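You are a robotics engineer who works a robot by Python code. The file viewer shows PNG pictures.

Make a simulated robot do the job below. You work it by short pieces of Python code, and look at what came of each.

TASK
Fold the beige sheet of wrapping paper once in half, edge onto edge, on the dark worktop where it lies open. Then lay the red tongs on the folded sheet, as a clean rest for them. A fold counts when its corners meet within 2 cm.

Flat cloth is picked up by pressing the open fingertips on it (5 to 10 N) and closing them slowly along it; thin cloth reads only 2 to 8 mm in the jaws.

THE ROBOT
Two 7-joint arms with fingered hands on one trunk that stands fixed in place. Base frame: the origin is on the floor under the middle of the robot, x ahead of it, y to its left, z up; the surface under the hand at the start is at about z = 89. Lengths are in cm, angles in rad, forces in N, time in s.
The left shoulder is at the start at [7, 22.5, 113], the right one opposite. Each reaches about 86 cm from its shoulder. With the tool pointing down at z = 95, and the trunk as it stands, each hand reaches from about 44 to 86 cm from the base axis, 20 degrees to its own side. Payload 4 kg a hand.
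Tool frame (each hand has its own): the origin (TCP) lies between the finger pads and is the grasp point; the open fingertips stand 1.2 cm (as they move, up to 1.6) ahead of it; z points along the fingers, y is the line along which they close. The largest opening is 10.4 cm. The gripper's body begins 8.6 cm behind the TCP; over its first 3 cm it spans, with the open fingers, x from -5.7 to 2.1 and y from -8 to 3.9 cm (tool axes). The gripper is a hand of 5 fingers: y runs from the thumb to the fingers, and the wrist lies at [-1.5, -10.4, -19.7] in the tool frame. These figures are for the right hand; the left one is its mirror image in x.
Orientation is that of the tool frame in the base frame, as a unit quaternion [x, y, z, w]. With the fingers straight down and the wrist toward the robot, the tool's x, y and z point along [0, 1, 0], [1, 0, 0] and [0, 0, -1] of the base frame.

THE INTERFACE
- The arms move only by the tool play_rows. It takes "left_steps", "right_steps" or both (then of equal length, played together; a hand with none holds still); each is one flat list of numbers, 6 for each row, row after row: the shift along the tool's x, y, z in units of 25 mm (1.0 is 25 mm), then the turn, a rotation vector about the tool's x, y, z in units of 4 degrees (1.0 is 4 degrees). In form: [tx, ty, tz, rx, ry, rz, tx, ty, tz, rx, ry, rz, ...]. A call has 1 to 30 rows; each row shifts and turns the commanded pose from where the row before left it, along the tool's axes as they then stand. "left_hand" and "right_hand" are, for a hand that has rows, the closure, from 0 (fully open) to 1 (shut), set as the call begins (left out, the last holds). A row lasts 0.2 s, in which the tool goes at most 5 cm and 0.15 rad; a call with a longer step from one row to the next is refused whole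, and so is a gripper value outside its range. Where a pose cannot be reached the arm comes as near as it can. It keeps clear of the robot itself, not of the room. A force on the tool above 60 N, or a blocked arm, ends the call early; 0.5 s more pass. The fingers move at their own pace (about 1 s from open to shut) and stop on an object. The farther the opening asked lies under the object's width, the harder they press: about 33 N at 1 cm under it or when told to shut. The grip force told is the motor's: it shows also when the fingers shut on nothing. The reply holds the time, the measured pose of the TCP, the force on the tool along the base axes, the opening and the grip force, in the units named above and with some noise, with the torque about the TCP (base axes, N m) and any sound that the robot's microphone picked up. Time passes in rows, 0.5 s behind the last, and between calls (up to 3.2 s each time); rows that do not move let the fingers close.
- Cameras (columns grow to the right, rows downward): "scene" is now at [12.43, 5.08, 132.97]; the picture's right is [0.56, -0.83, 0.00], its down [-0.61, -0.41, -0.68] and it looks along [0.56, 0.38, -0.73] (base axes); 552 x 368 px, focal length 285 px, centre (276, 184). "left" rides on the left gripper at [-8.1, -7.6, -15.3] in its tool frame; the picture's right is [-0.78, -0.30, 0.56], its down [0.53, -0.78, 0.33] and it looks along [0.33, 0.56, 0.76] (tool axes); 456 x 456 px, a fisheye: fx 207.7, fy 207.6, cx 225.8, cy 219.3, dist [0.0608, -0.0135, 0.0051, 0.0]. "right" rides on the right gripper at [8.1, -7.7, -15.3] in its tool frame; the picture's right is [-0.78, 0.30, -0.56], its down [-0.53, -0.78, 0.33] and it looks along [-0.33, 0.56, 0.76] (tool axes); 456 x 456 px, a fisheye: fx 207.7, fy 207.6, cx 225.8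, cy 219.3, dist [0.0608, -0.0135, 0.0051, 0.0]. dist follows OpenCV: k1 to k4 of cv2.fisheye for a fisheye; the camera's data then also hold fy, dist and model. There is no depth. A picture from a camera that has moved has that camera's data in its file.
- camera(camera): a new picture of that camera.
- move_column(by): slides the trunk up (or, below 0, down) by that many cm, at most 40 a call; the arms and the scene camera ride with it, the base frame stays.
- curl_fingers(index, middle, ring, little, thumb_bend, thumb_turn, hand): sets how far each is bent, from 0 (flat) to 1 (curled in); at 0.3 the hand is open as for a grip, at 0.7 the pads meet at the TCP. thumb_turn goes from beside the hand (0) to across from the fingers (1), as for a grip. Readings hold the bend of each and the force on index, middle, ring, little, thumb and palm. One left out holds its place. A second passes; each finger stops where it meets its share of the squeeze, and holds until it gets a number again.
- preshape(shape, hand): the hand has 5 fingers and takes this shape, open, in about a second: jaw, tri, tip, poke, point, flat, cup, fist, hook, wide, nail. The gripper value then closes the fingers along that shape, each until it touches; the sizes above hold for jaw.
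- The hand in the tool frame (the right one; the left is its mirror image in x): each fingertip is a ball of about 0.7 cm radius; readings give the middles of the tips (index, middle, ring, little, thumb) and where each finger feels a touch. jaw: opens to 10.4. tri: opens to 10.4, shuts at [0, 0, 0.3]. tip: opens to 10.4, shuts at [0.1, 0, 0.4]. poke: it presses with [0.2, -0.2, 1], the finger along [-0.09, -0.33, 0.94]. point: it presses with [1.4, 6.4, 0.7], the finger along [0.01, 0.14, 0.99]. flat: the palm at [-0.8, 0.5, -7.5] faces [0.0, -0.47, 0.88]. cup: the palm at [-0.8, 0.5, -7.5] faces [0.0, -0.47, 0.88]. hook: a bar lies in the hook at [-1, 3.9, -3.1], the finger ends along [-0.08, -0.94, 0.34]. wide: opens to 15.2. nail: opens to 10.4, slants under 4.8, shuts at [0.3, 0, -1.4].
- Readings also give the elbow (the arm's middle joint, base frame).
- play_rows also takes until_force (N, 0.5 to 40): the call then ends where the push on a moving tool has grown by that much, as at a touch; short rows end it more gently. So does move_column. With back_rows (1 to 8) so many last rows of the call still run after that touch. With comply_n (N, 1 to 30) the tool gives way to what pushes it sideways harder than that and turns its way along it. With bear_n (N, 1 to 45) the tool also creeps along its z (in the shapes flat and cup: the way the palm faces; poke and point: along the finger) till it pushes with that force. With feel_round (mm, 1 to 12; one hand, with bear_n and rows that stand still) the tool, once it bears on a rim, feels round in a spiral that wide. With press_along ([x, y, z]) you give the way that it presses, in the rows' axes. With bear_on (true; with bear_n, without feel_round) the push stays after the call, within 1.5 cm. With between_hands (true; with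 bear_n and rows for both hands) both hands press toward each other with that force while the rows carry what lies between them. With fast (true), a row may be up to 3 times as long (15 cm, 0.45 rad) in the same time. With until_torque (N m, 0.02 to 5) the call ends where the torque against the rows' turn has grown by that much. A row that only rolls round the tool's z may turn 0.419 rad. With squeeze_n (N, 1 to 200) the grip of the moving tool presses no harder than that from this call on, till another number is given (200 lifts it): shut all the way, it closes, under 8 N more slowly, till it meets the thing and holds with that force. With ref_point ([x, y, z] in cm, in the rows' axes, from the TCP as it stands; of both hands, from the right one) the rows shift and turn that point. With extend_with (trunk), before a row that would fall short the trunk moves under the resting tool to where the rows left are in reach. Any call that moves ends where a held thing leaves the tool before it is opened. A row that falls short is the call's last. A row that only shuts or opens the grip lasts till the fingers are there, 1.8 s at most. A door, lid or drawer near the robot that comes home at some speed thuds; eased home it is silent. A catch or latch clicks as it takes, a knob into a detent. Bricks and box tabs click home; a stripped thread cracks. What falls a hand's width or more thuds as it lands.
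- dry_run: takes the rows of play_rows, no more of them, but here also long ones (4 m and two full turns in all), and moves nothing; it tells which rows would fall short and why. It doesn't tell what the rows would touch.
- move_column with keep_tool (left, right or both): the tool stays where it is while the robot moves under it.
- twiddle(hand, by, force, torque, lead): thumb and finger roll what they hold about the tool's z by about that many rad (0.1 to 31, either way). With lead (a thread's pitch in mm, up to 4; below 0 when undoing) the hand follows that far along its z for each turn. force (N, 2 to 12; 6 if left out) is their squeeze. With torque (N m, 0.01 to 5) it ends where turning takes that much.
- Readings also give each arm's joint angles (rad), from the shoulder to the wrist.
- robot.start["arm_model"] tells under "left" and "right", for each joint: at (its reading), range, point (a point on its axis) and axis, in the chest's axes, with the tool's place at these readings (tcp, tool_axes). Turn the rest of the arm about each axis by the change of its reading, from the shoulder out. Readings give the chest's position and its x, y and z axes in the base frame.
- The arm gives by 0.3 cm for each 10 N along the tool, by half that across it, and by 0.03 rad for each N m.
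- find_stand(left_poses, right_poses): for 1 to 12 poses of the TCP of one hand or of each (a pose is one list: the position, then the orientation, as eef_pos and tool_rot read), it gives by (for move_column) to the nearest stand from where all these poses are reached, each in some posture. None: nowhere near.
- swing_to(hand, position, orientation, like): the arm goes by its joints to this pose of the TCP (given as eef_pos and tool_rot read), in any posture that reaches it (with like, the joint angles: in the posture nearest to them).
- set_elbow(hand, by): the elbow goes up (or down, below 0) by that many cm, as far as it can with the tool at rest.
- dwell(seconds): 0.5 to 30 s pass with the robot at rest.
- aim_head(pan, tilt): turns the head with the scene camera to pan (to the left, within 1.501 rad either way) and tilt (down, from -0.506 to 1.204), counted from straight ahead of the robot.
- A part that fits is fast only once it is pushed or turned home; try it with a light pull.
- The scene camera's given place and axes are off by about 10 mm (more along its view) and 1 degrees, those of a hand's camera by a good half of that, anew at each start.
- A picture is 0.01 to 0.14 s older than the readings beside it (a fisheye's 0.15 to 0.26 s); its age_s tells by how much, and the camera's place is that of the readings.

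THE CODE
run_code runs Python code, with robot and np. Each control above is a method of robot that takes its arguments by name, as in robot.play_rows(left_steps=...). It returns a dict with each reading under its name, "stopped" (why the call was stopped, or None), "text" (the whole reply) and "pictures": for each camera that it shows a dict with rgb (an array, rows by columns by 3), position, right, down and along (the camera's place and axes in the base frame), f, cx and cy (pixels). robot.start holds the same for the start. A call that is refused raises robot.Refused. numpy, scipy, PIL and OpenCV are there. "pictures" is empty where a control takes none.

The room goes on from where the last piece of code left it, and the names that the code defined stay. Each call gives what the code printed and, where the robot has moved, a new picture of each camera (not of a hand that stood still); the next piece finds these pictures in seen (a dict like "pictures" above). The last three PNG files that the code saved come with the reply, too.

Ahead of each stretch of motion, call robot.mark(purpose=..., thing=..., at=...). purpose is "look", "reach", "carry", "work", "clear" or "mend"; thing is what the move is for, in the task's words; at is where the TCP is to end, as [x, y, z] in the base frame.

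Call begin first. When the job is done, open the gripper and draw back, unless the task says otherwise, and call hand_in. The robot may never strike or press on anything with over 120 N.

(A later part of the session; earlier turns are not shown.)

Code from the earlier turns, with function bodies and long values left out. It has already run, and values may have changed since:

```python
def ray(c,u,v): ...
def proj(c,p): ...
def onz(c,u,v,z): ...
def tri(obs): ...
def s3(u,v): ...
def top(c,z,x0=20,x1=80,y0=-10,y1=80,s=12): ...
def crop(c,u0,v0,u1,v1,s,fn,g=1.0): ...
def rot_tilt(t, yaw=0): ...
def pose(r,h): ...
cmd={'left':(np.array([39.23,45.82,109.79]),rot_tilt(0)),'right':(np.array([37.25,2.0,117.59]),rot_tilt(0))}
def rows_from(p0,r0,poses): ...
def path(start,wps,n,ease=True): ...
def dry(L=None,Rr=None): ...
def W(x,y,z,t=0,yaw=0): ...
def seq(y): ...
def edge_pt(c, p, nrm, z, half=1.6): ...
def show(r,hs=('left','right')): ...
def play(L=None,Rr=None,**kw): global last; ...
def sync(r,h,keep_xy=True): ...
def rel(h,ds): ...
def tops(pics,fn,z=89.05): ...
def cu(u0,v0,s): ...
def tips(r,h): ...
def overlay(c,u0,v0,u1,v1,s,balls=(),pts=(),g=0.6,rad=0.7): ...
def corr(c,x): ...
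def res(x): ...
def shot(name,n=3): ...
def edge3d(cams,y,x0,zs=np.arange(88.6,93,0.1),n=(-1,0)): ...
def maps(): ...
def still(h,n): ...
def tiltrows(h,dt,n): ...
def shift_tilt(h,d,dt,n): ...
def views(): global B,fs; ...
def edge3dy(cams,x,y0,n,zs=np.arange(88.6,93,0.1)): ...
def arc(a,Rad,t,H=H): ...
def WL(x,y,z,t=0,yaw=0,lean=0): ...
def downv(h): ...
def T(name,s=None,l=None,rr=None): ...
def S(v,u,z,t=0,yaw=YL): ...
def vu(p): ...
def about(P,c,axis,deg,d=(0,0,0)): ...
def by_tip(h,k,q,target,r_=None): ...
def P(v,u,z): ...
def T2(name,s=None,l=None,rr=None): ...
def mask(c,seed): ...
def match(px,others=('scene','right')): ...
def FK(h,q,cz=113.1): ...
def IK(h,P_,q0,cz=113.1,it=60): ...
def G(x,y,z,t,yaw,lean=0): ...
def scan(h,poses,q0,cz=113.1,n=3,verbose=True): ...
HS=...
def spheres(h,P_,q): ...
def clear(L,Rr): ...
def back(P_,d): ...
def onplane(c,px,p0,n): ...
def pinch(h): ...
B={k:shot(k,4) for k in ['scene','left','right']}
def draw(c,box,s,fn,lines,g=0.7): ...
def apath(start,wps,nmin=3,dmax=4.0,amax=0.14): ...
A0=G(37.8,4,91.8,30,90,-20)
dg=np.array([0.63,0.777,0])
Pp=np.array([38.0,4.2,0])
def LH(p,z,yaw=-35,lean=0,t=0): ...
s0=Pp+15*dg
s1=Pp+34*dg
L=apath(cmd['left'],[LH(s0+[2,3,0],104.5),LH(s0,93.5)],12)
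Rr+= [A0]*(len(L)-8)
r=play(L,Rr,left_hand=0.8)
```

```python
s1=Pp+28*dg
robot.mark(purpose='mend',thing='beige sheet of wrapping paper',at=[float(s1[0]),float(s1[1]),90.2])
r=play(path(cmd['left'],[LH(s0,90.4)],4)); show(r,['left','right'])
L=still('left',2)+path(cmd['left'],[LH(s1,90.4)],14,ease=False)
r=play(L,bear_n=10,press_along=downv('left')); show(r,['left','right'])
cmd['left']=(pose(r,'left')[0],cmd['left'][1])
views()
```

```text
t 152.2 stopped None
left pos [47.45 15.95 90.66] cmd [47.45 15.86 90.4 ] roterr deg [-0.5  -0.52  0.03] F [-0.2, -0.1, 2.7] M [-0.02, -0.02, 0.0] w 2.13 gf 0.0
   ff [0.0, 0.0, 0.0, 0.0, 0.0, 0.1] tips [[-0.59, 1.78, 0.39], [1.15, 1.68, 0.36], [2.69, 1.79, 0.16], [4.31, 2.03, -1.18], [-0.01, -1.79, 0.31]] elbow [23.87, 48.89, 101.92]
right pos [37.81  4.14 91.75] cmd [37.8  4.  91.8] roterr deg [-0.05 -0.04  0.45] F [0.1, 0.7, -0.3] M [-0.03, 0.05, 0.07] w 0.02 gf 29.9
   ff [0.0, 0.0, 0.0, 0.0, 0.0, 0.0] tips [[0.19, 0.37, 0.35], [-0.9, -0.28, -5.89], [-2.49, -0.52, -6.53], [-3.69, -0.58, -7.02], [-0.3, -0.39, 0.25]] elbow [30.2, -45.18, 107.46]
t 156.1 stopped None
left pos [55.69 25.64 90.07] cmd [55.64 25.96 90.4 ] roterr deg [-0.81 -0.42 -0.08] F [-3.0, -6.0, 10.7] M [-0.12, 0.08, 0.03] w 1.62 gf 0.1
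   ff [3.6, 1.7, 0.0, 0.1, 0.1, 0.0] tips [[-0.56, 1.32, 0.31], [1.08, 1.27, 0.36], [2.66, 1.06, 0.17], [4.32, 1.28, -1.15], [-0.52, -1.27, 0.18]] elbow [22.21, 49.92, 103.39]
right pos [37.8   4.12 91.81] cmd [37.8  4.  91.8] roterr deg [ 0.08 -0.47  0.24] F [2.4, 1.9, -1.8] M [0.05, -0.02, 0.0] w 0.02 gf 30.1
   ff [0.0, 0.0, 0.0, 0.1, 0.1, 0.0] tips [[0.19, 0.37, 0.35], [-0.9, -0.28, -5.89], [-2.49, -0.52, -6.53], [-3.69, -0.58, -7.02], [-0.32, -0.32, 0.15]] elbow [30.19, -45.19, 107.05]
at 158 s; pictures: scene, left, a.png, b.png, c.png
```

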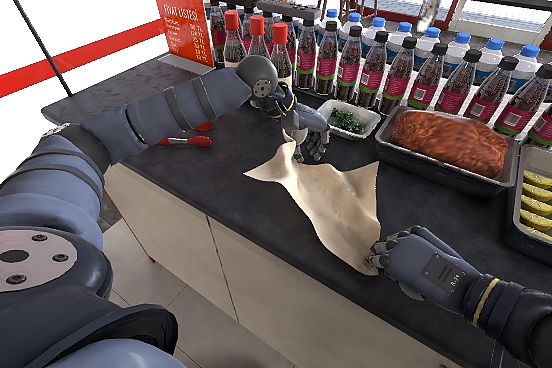

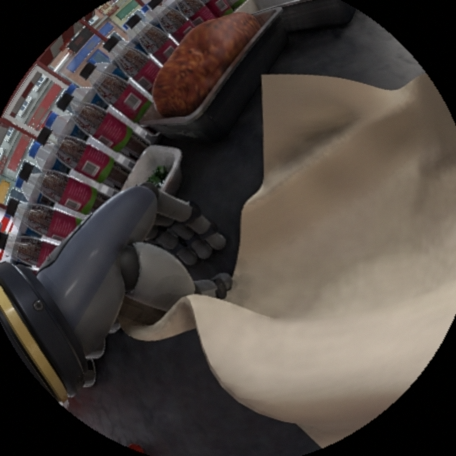

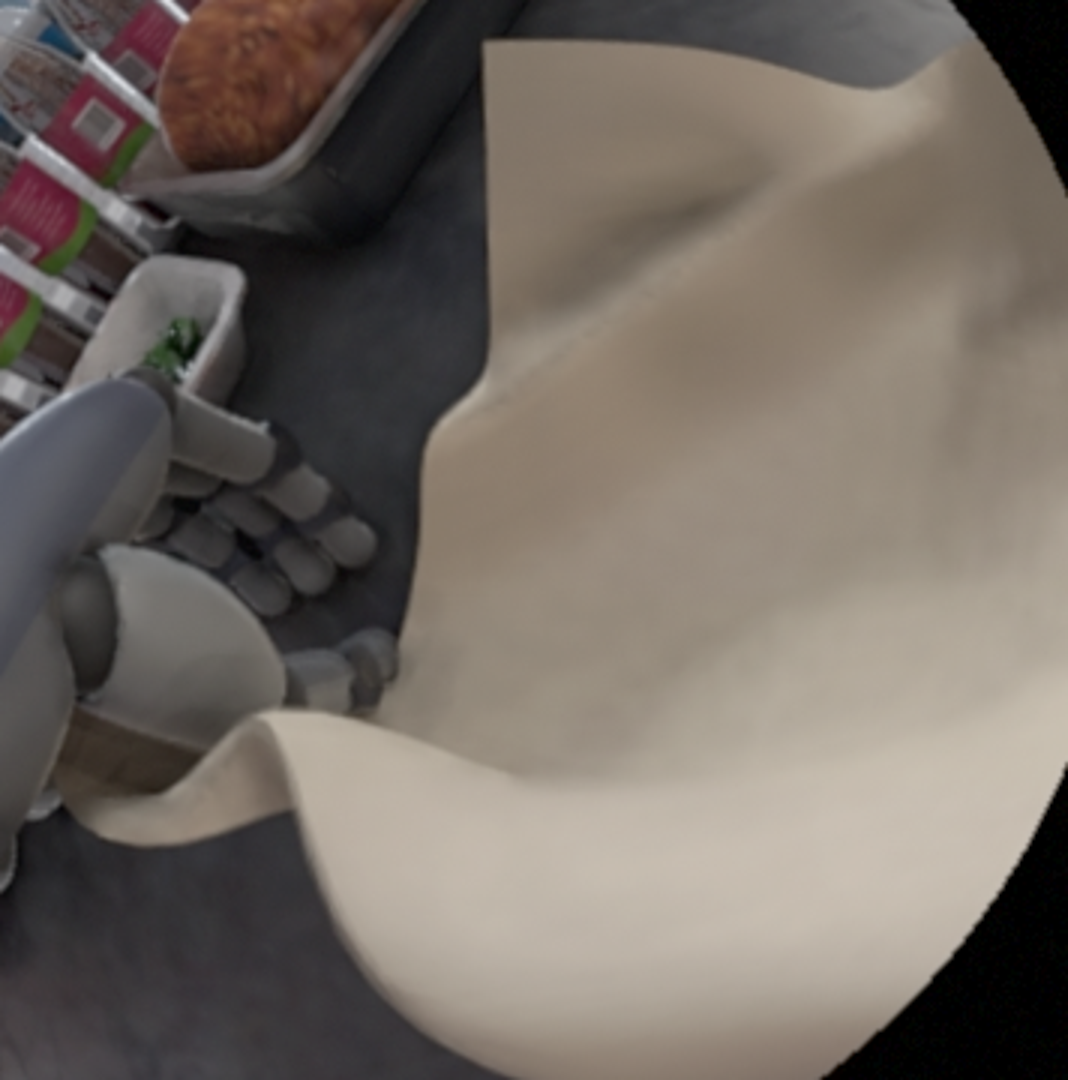

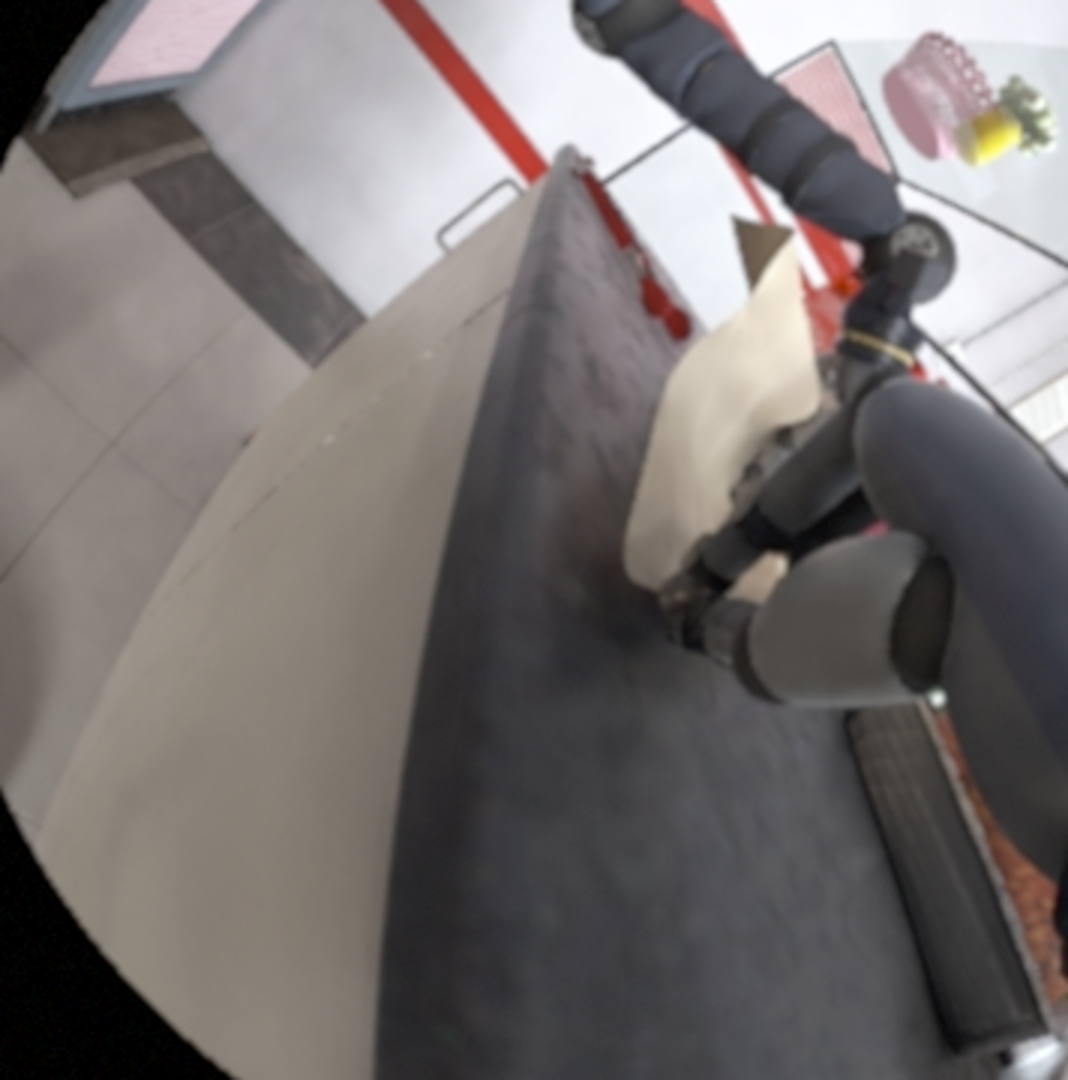

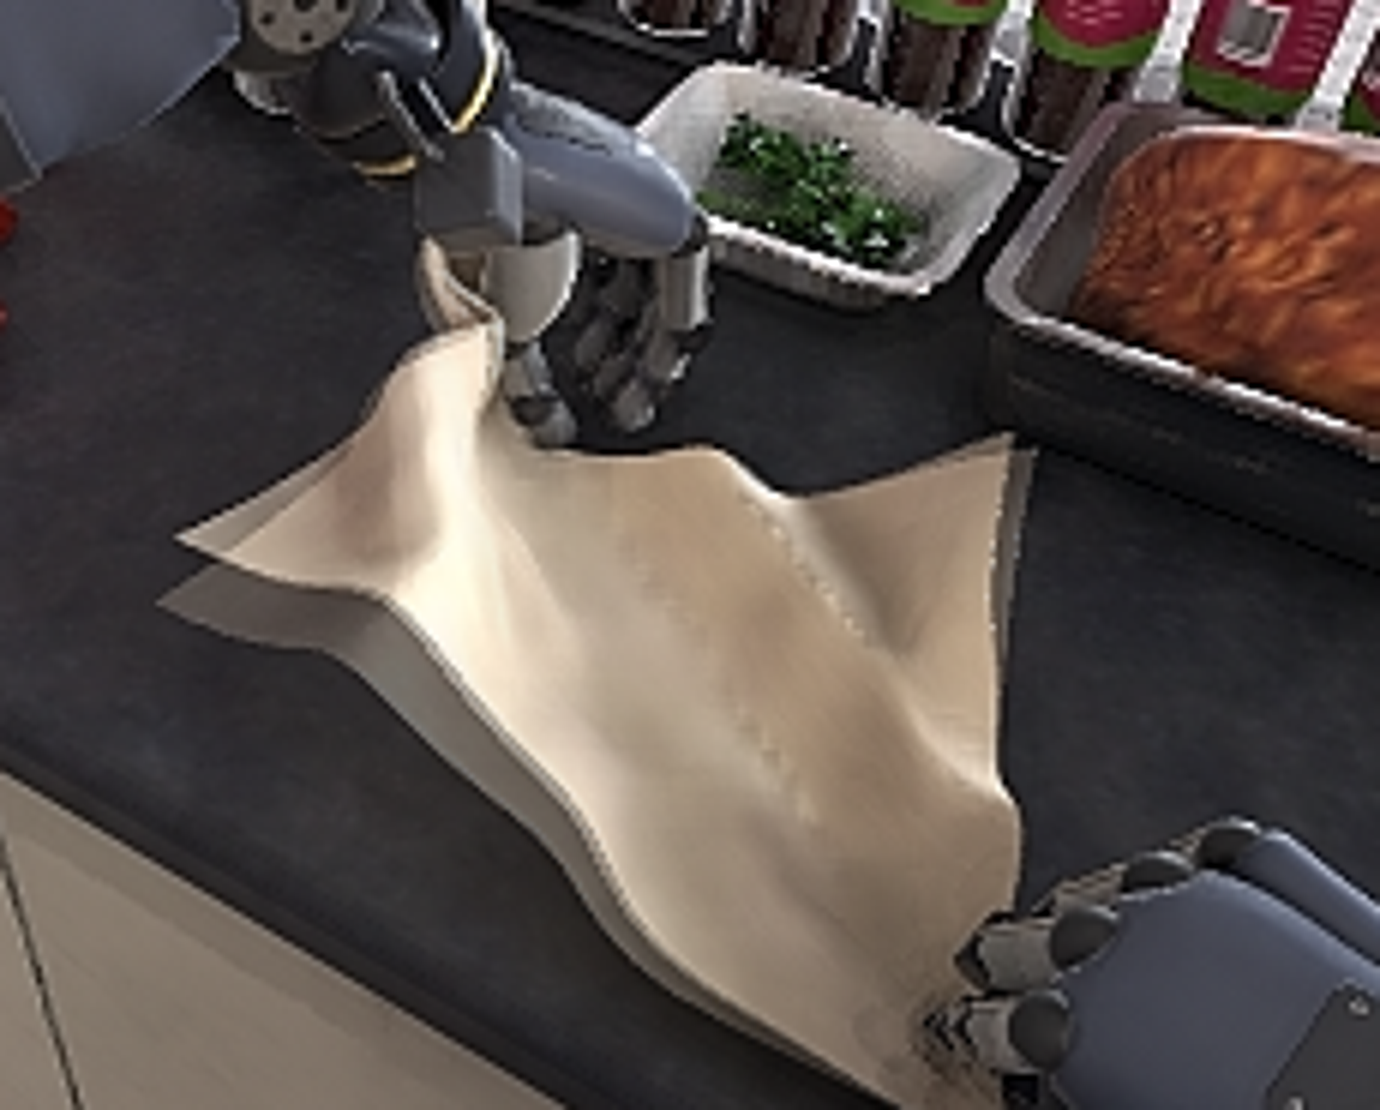

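```python
L=apath(cmd['left'],[LH((56.5,26,0),96),LH((54,27,0),106,yaw=-25)],7)
robot.mark(purpose='mend',thing='beige sheet of wrapping paper',at=[54,27,106])
r=play(L); show(r,['left','right'])
if r['stopped']: cmd['left']=pose(r,'left')
views()
crop(B['left'],156,100,456,400,4,'a.png',0.7)
```

```text
t 159.7 stopped None
left pos [ 53.97  27.52 105.42] cmd [ 54.  27. 106.] roterr deg [-0.32 -0.34 -0.07] F [-0.6, 0.1, 0.4] M [-0.02, 0.03, 0.02] w 2.17 gf 0.1
   ff [0.0, 0.0, 0.1, 0.0, 0.0, 0.1] tips [[-0.61, 1.81, 0.42], [1.07, 1.79, 0.34], [2.7, 1.8, 0.12], [4.21, 1.96, -1.21], [-0.05, -1.85, 0.32]] elbow [24.62, 50.28, 108.83]
right pos [37.82  4.14 91.77] cmd [37.8  4.  91.8] roterr deg [ 0.05 -0.16  0.44] F [0.0, -0.5, 0.2] M [-0.02, 0.0, 0.05] w 0.02 gf 29.9
   ff [0.1, 0.1, 0.0, 0.0, 0.0, 0.1] tips [[0.19, 0.37, 0.35], [-0.9, -0.28, -5.89], [-2.49, -0.52, -6.53], [-3.69, -0.58, -7.02], [-0.32, -0.32, 0.15]] elbow [30.24, -45.15, 107.26]
at 160 s; pictures: scene, left, b.png, c.png, a.png
```

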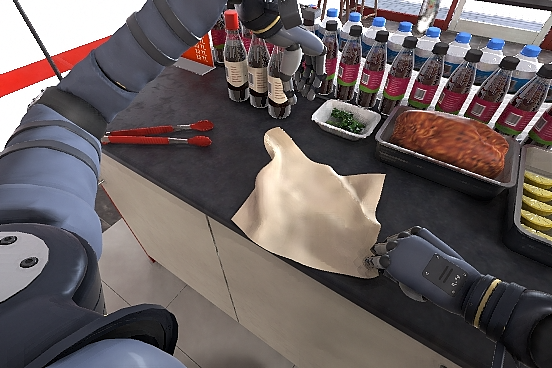

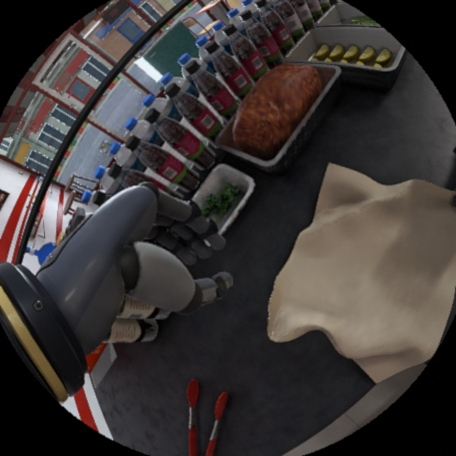

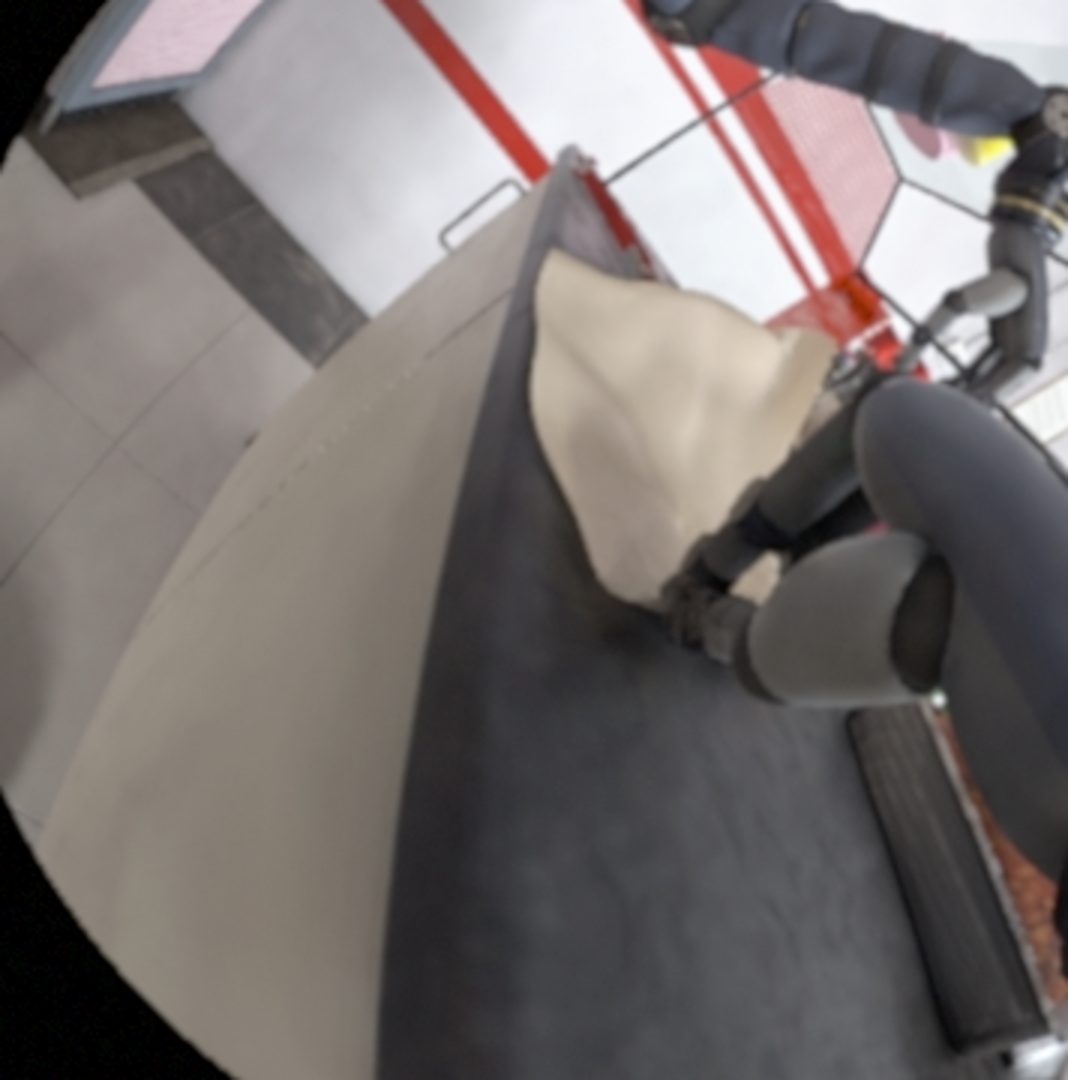

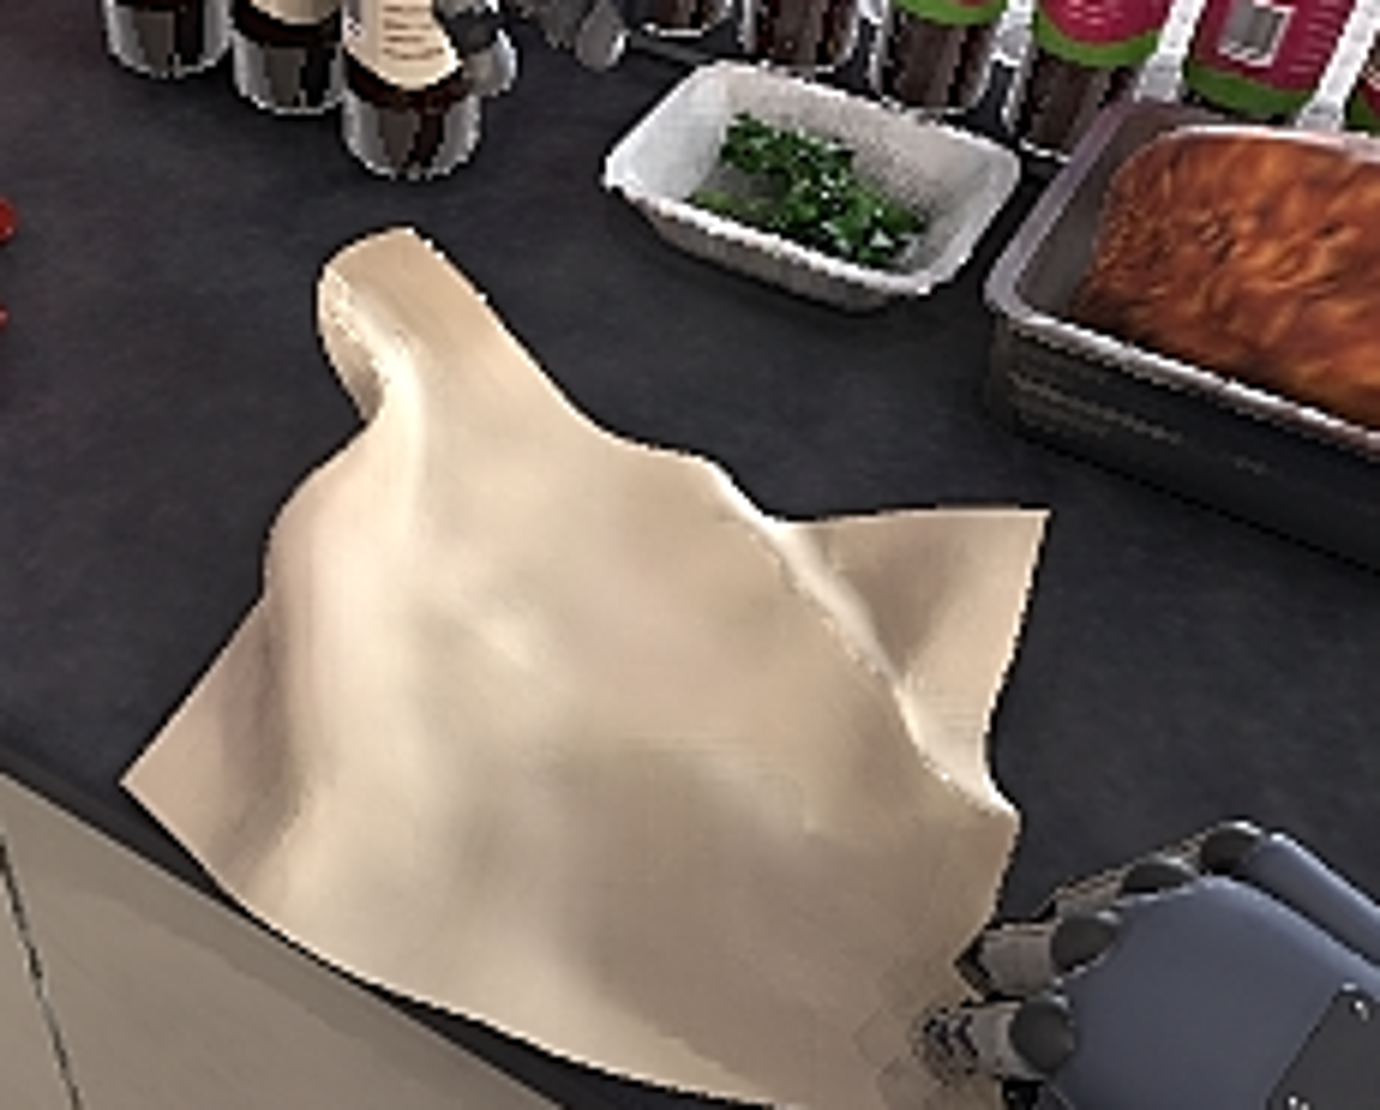

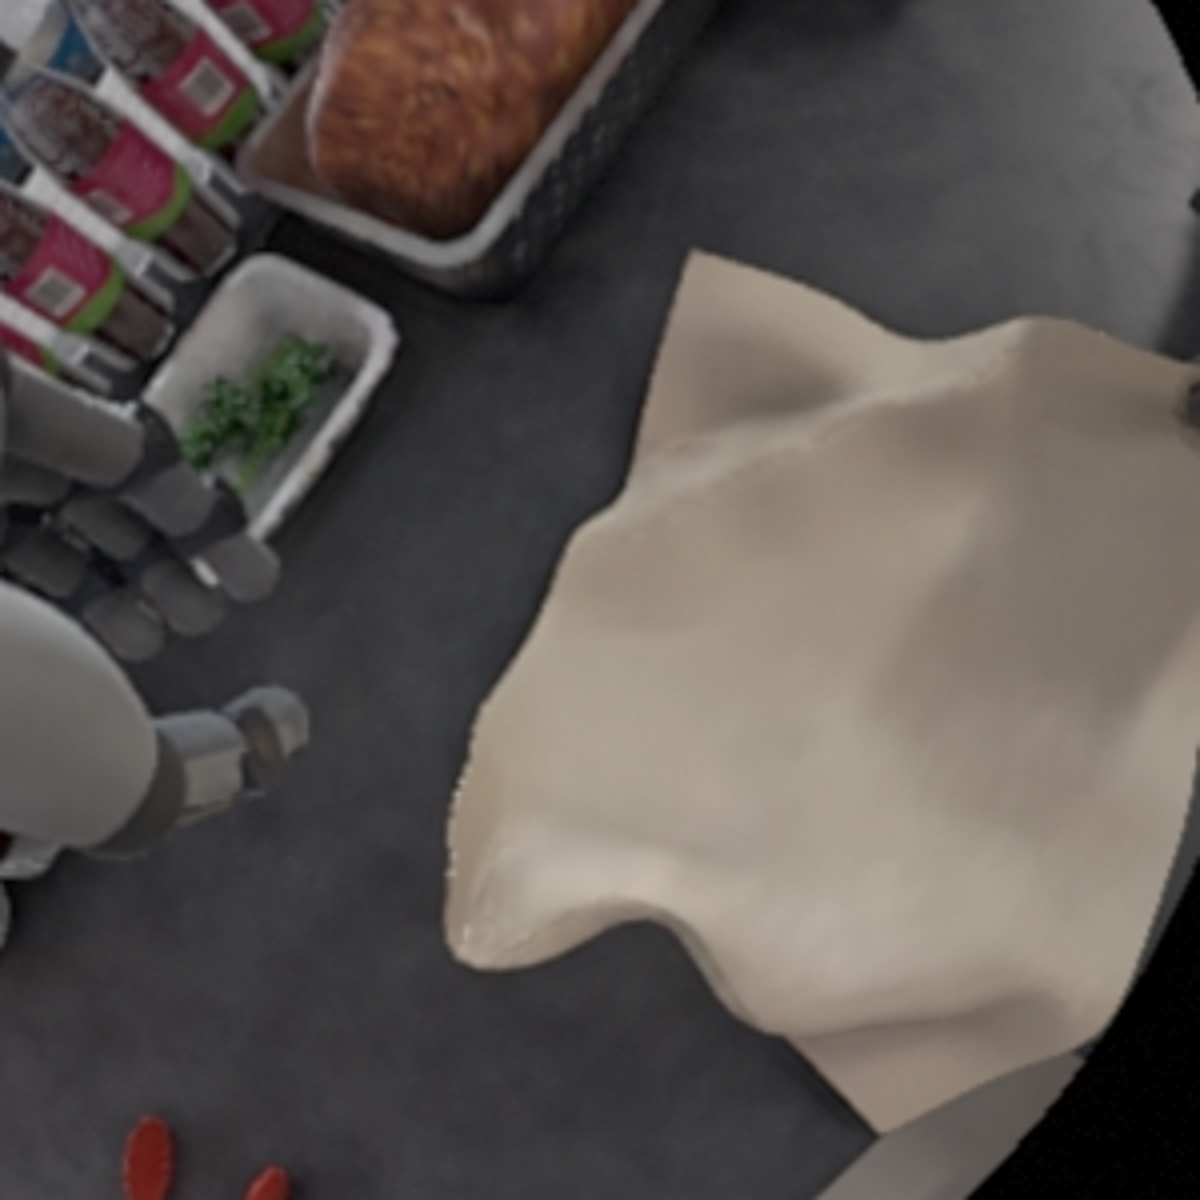

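```python
zl=cu(156,100,4)
FR=T2('FR',(1048,511),(692,250)); NL=T2('NL',(120,781),(880,1135)); FL=T2('FL',(410,228),(490,700))
T2('FL?',(410,228),(447,920)); T2('spout',(322,280),(470,962)); T2('ridge left',(268,545),(650,918)); T2('ridge right edge',(1017,820),(1028,318)); T2('ridge far',(705,458),(575,535))
robot.mark(purpose='mend',thing='beige sheet of wrapping paper',at=[54,27,106])
r=robot.preshape(shape='flat',hand='left'); show(r,['left'])
nf=np.array([0,-0.47,0.88]); print([round(float((np.array(t_)-[0.8,0.5,-7.5])@nf),2) for t_ in r['left_fingertips']], r['left_bend'])
views()
```

```text
FR [56.5  9.1 93.2] err 0.4
NL [33.4 29.8 89.1] err 0.1
FL [ 48.5  26.7 102.5] err 21.2
FL? [ 47.5  28.9 102.3] err 6.9
spout [46.6 30.9 99.7] err 0.1
ridge left [43.9 30.2 90.1] err 8.7
ridge right edge [44.7  5.7 92.4] err 0.3
ridge far [54.8 20.3 91. ] err 0.4
t 160.7 stopped None
left pos [ 53.99  27.5  105.39] cmd [ 54.  27. 106.] roterr deg [-0.32 -0.34 -0.07] F [-0.1, 0.2, 0.0] M [0.01, 0.01, -0.01] w 9.62 gf 0.2
   ff [0.1, 0.1, 0.0, 0.0, 0.1, 0.0] tips [[-1.13, 9.38, -2.28], [1.1, 10.06, -1.38], [3.22, 9.15, -1.86], [5.56, 7.21, -3.2], [-4.4, 5.36, -4.61]] elbow [24.62, 50.28, 108.83]
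[0.42, 0.89, 0.9, 0.63, 0.26] [0.03, 0.04, 0.05, 0.07, 0.72, 0.22]
at 161 s; pictures: scene, left, a.png, b.png, c.png
```

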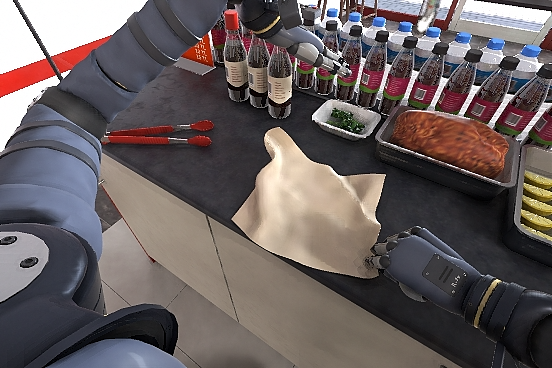

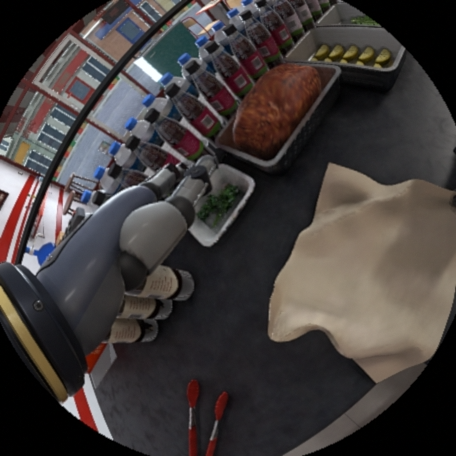

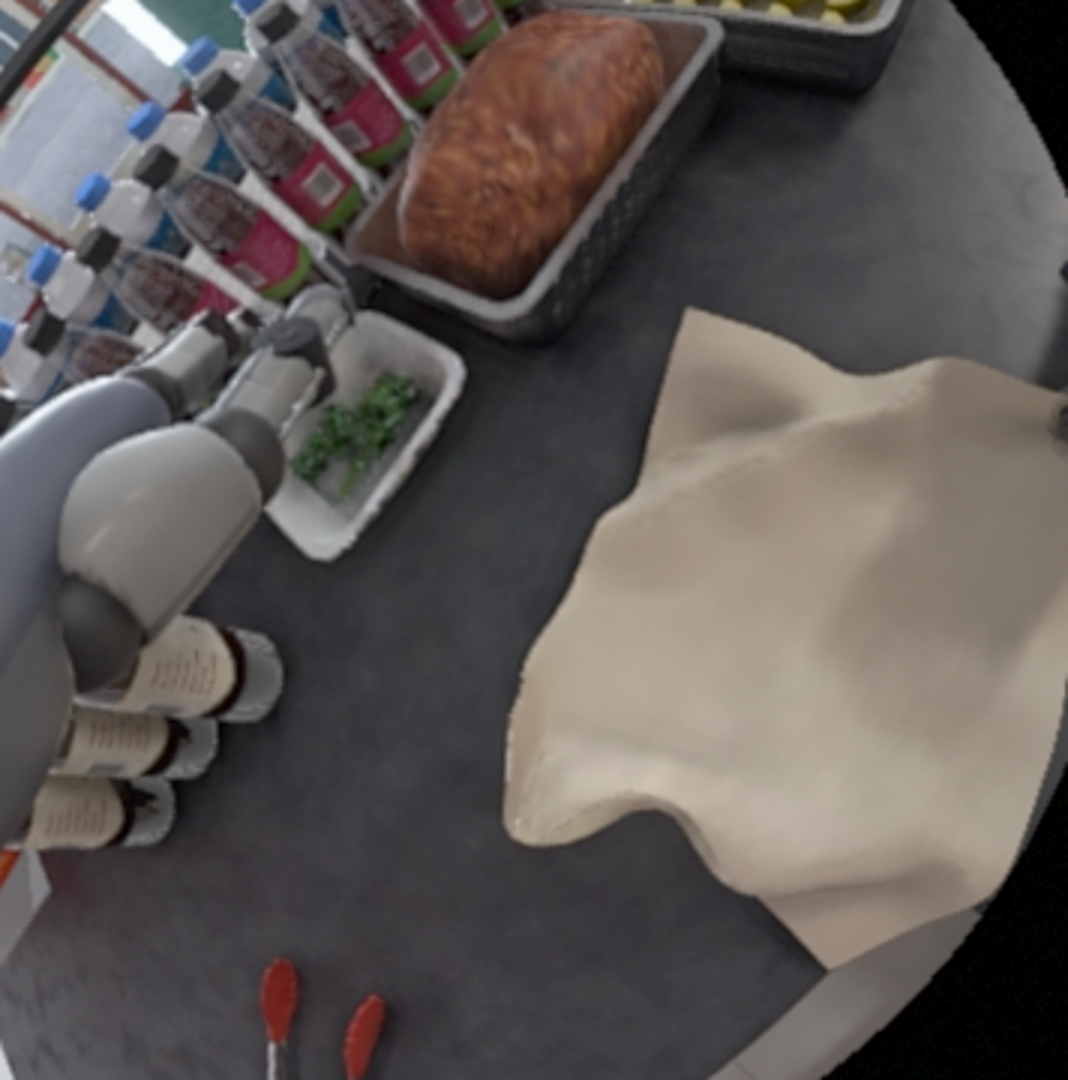

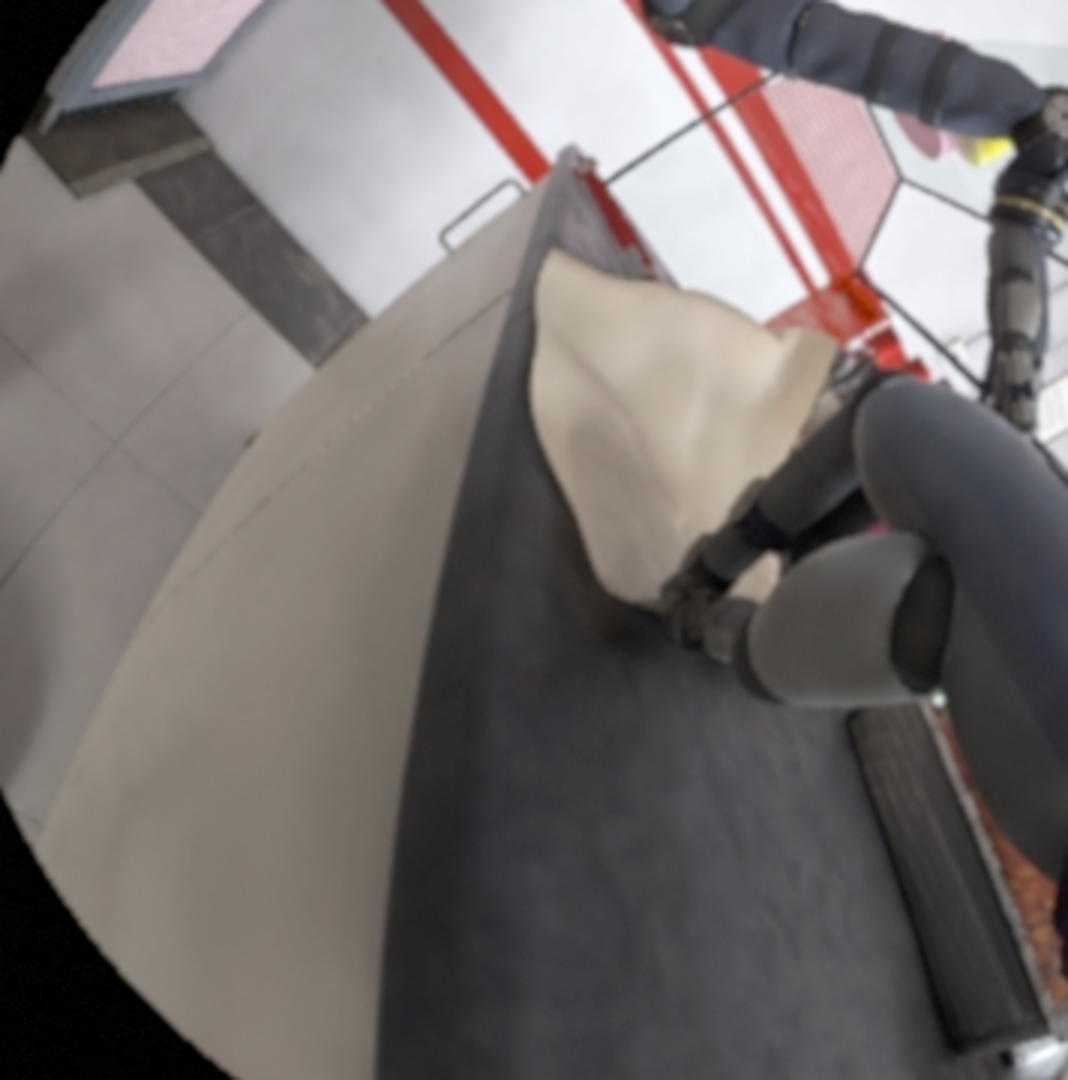

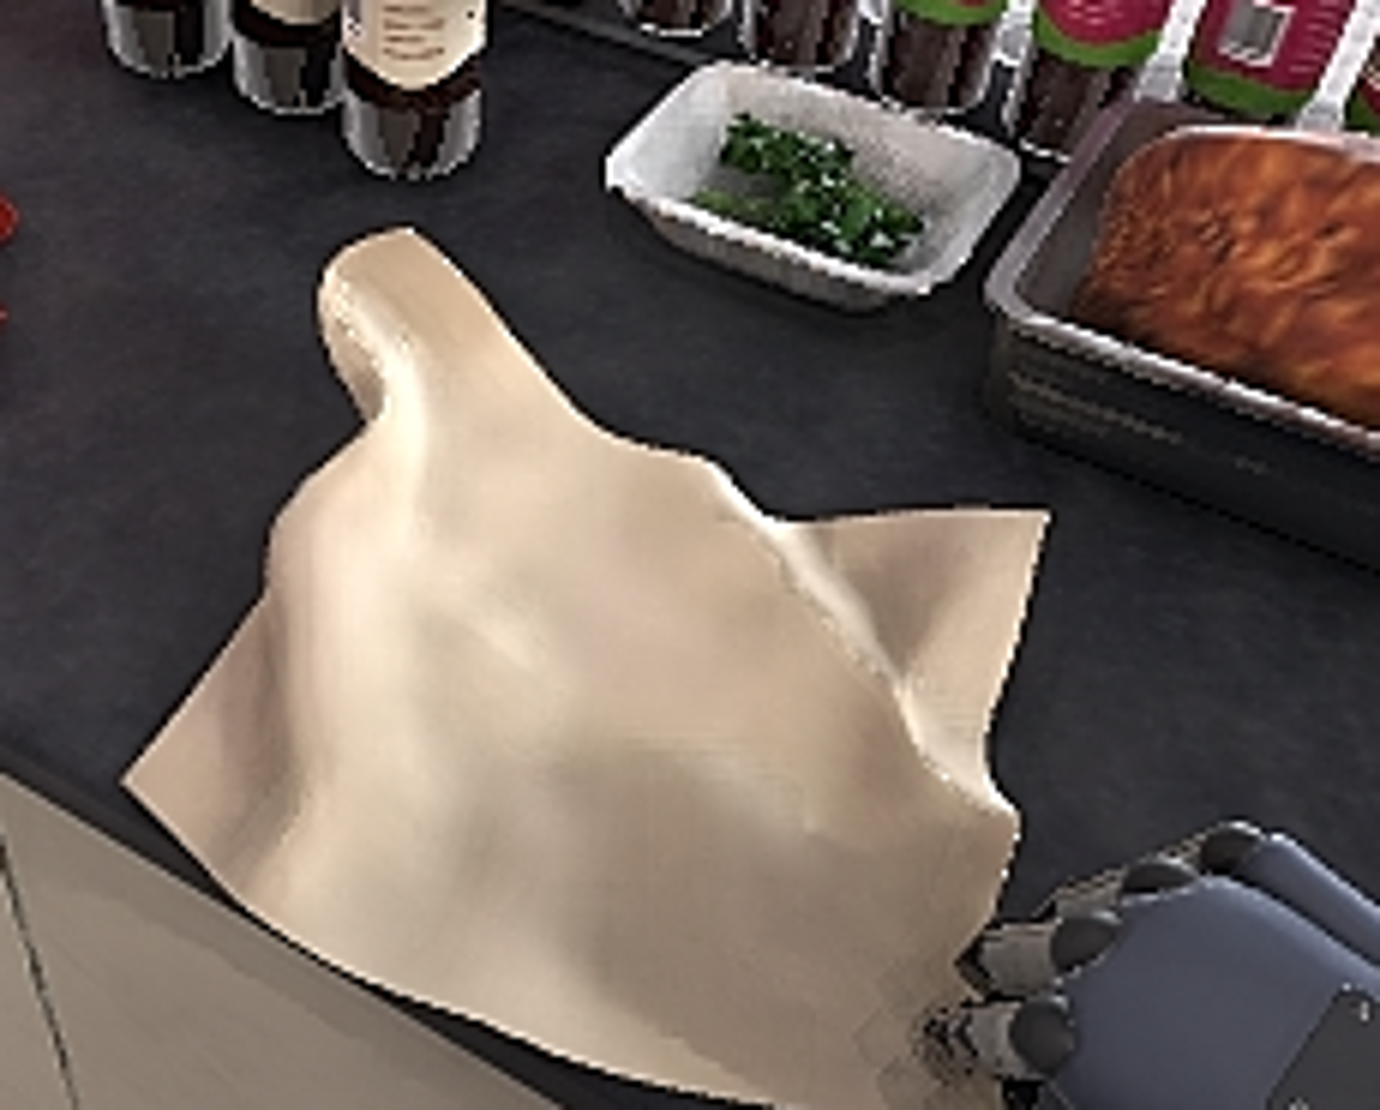

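```python
def FH(x,y,z,yaw=-35,t=26):
    q=rot_tilt(t,yaw); return (np.array([x,y,z])-q.apply([1.1,10.06,-1.38]),q)
F0=FH(53,13.5,97); F1=FH(53.3,13.3,90.3)
L=apath(cmd['left'],[G(48,20,104,15,-33),F0,F1],10)
print(len(L),dry(L,None))
HS0=HS.copy(); HS[0]=[1.1,9.4,-2.3,1]; HS[1]=[4.4,5.4,-4.6,1.2]; HS[10]=[3.5,2,-7,1.5]; HS[11]=[2,-2,-10,1.8]; HS[2]=[0.8,6,-4.5,1]; 
HSflat=HS.copy(); HS=HS0
_sp=spheres
def spheres(h,P_,q):
    global HS
    HS=HSflat if r[h+'_shape']=='flat' else HS0
    return _sp(h,P_,q)
clear(L,None)
for nm,p_ in (('wrist',[1.5,-10.4,-19.7]),('cam',[-8.1,-7.6,-15.3]),('palm',[0.8,0.5,-7.5])): print(nm,np.round(F1[0]+F1[1].apply(p_),1))
ql=IK('left',F1,r['left_joint angles'])[0]; print(np.round(FK('left',ql)[2][[3,5]],1))
```

```text
12 every row is in reach
left fingertips at the last pose, as now bent (base frame): [[51.2, 12.3, 90.6], [53.5, 13.5, 90.4], [53.9, 15.9, 90.3], [53.1, 19.1, 90.5], [45.7, 12.4, 90.8]]
gap between the arms: [24.3, 22.1, 19.7, 17.3, 15.5, 13.5, 11.5, 9.7, 8.5, 7.6, 7.3, 7.4] 
lowest non-tip part: 87.9
wrist [31.9 28.8 97.8]
cam [30.  18.4 95.1]
palm [43.9 19.5 91.6]
[[ 12.3  52.7 100.9]
 [ 31.8  28.8  97.8]]
at 161 s; pictures: scene
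```

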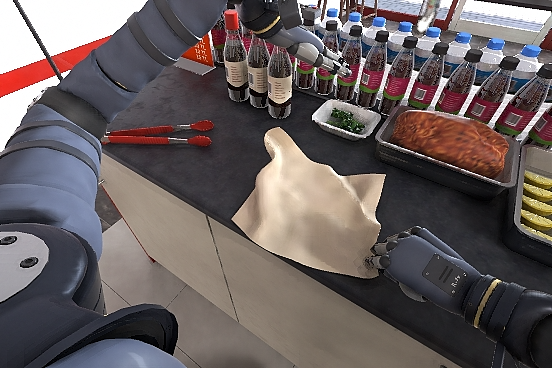

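```python
F0=FH(51.2,13.7,97); F1=FH(51.4,13.5,90.4)
L=apath(cmd['left'],[G(47,20,104,15,-33),F0,F1],10)
robot.mark(purpose='mend',thing='beige sheet of wrapping paper',at=[float(x) for x in F1[0]])
r=play(L); show(r,['left','right'])
r=play(still('left',6),bear_n=20,press_along=downv('left')); show(r,['left','right'])
print(np.round(tips(r,'left'),1))
cmd['left']=(pose(r,'left')[0],cmd['left'][1])
views()
```

```text
t 163.7 stopped None
left pos [43.88 17.74 84.11] cmd [43.86 17.44 84.75] roterr deg [-0.12  0.15 -0.18] F [0.3, -0.2, 1.6] M [0.09, 0.02, -0.03] w 0.0 gf 0.1
   ff [0.0, 0.0, 0.0, 0.0, 0.0, 0.0] tips [[-1.21, 9.6, -2.47], [1.09, 10.61, -1.91], [3.19, 9.53, -2.01], [5.45, 7.65, -3.66], [-3.98, 5.64, -4.6]] elbow [11.42, 53.66, 102.97]
right pos [37.8   4.16 91.79] cmd [37.8  4.  91.8] roterr deg [ 0.05 -0.16  0.44] F [0.0, 0.6, 0.0] M [-0.03, 0.02, 0.05] w 0.02 gf 29.9
   ff [0.0, 0.0, 0.1, 0.1, 0.1, 0.0] tips [[0.19, 0.37, 0.35], [-0.9, -0.28, -5.89], [-2.49, -0.52, -6.53], [-3.69, -0.58, -7.02], [-0.33, -0.26, 0.2]] elbow [30.24, -45.15, 107.26]
t 165.6 stopped None
left pos [43.69 17.5  83.1 ] cmd [43.86 17.44 84.75] roterr deg [-0.7  -0.47 -0.36] F [-2.2, -0.9, 15.8] M [-0.23, -0.11, -0.01] w 0.0 gf 0.0
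   ff [0.1, 0.1, 0.0, 0.0, 0.3, 0.0] tips [[-1.14, 9.68, -2.49], [1.13, 10.67, -2.06], [3.27, 9.89, -2.73], [5.45, 7.65, -3.66], [-4.27, 5.6, -4.81]] elbow [10.95, 53.37, 102.31]
right pos [37.78  4.1  91.83] cmd [37.8  4.  91.8] roterr deg [ 0.05 -0.16  0.44] F [0.5, 1.2, 0.2] M [0.0, 0.05, 0.08] w 0.02 gf 30.0
   ff [0.0, 0.0, 0.0, 0.0, 0.0, 0.0] tips [[0.19, 0.37, 0.35], [-0.9, -0.28, -5.89], [-2.49, -0.52, -6.53], [-3.69, -0.58, -7.02], [-0.41, -0.33, 0.19]] elbow [30.24, -45.15, 107.26]
[[49.2 12.2 89.7]
 [51.4 13.5 89.7]
 [51.8 15.8 90. ]
 [51.1 19.  89.8]
 [43.5 12.4 89.9]]
at 166 s; pictures: scene, left, a.png, b.png, c.png
```

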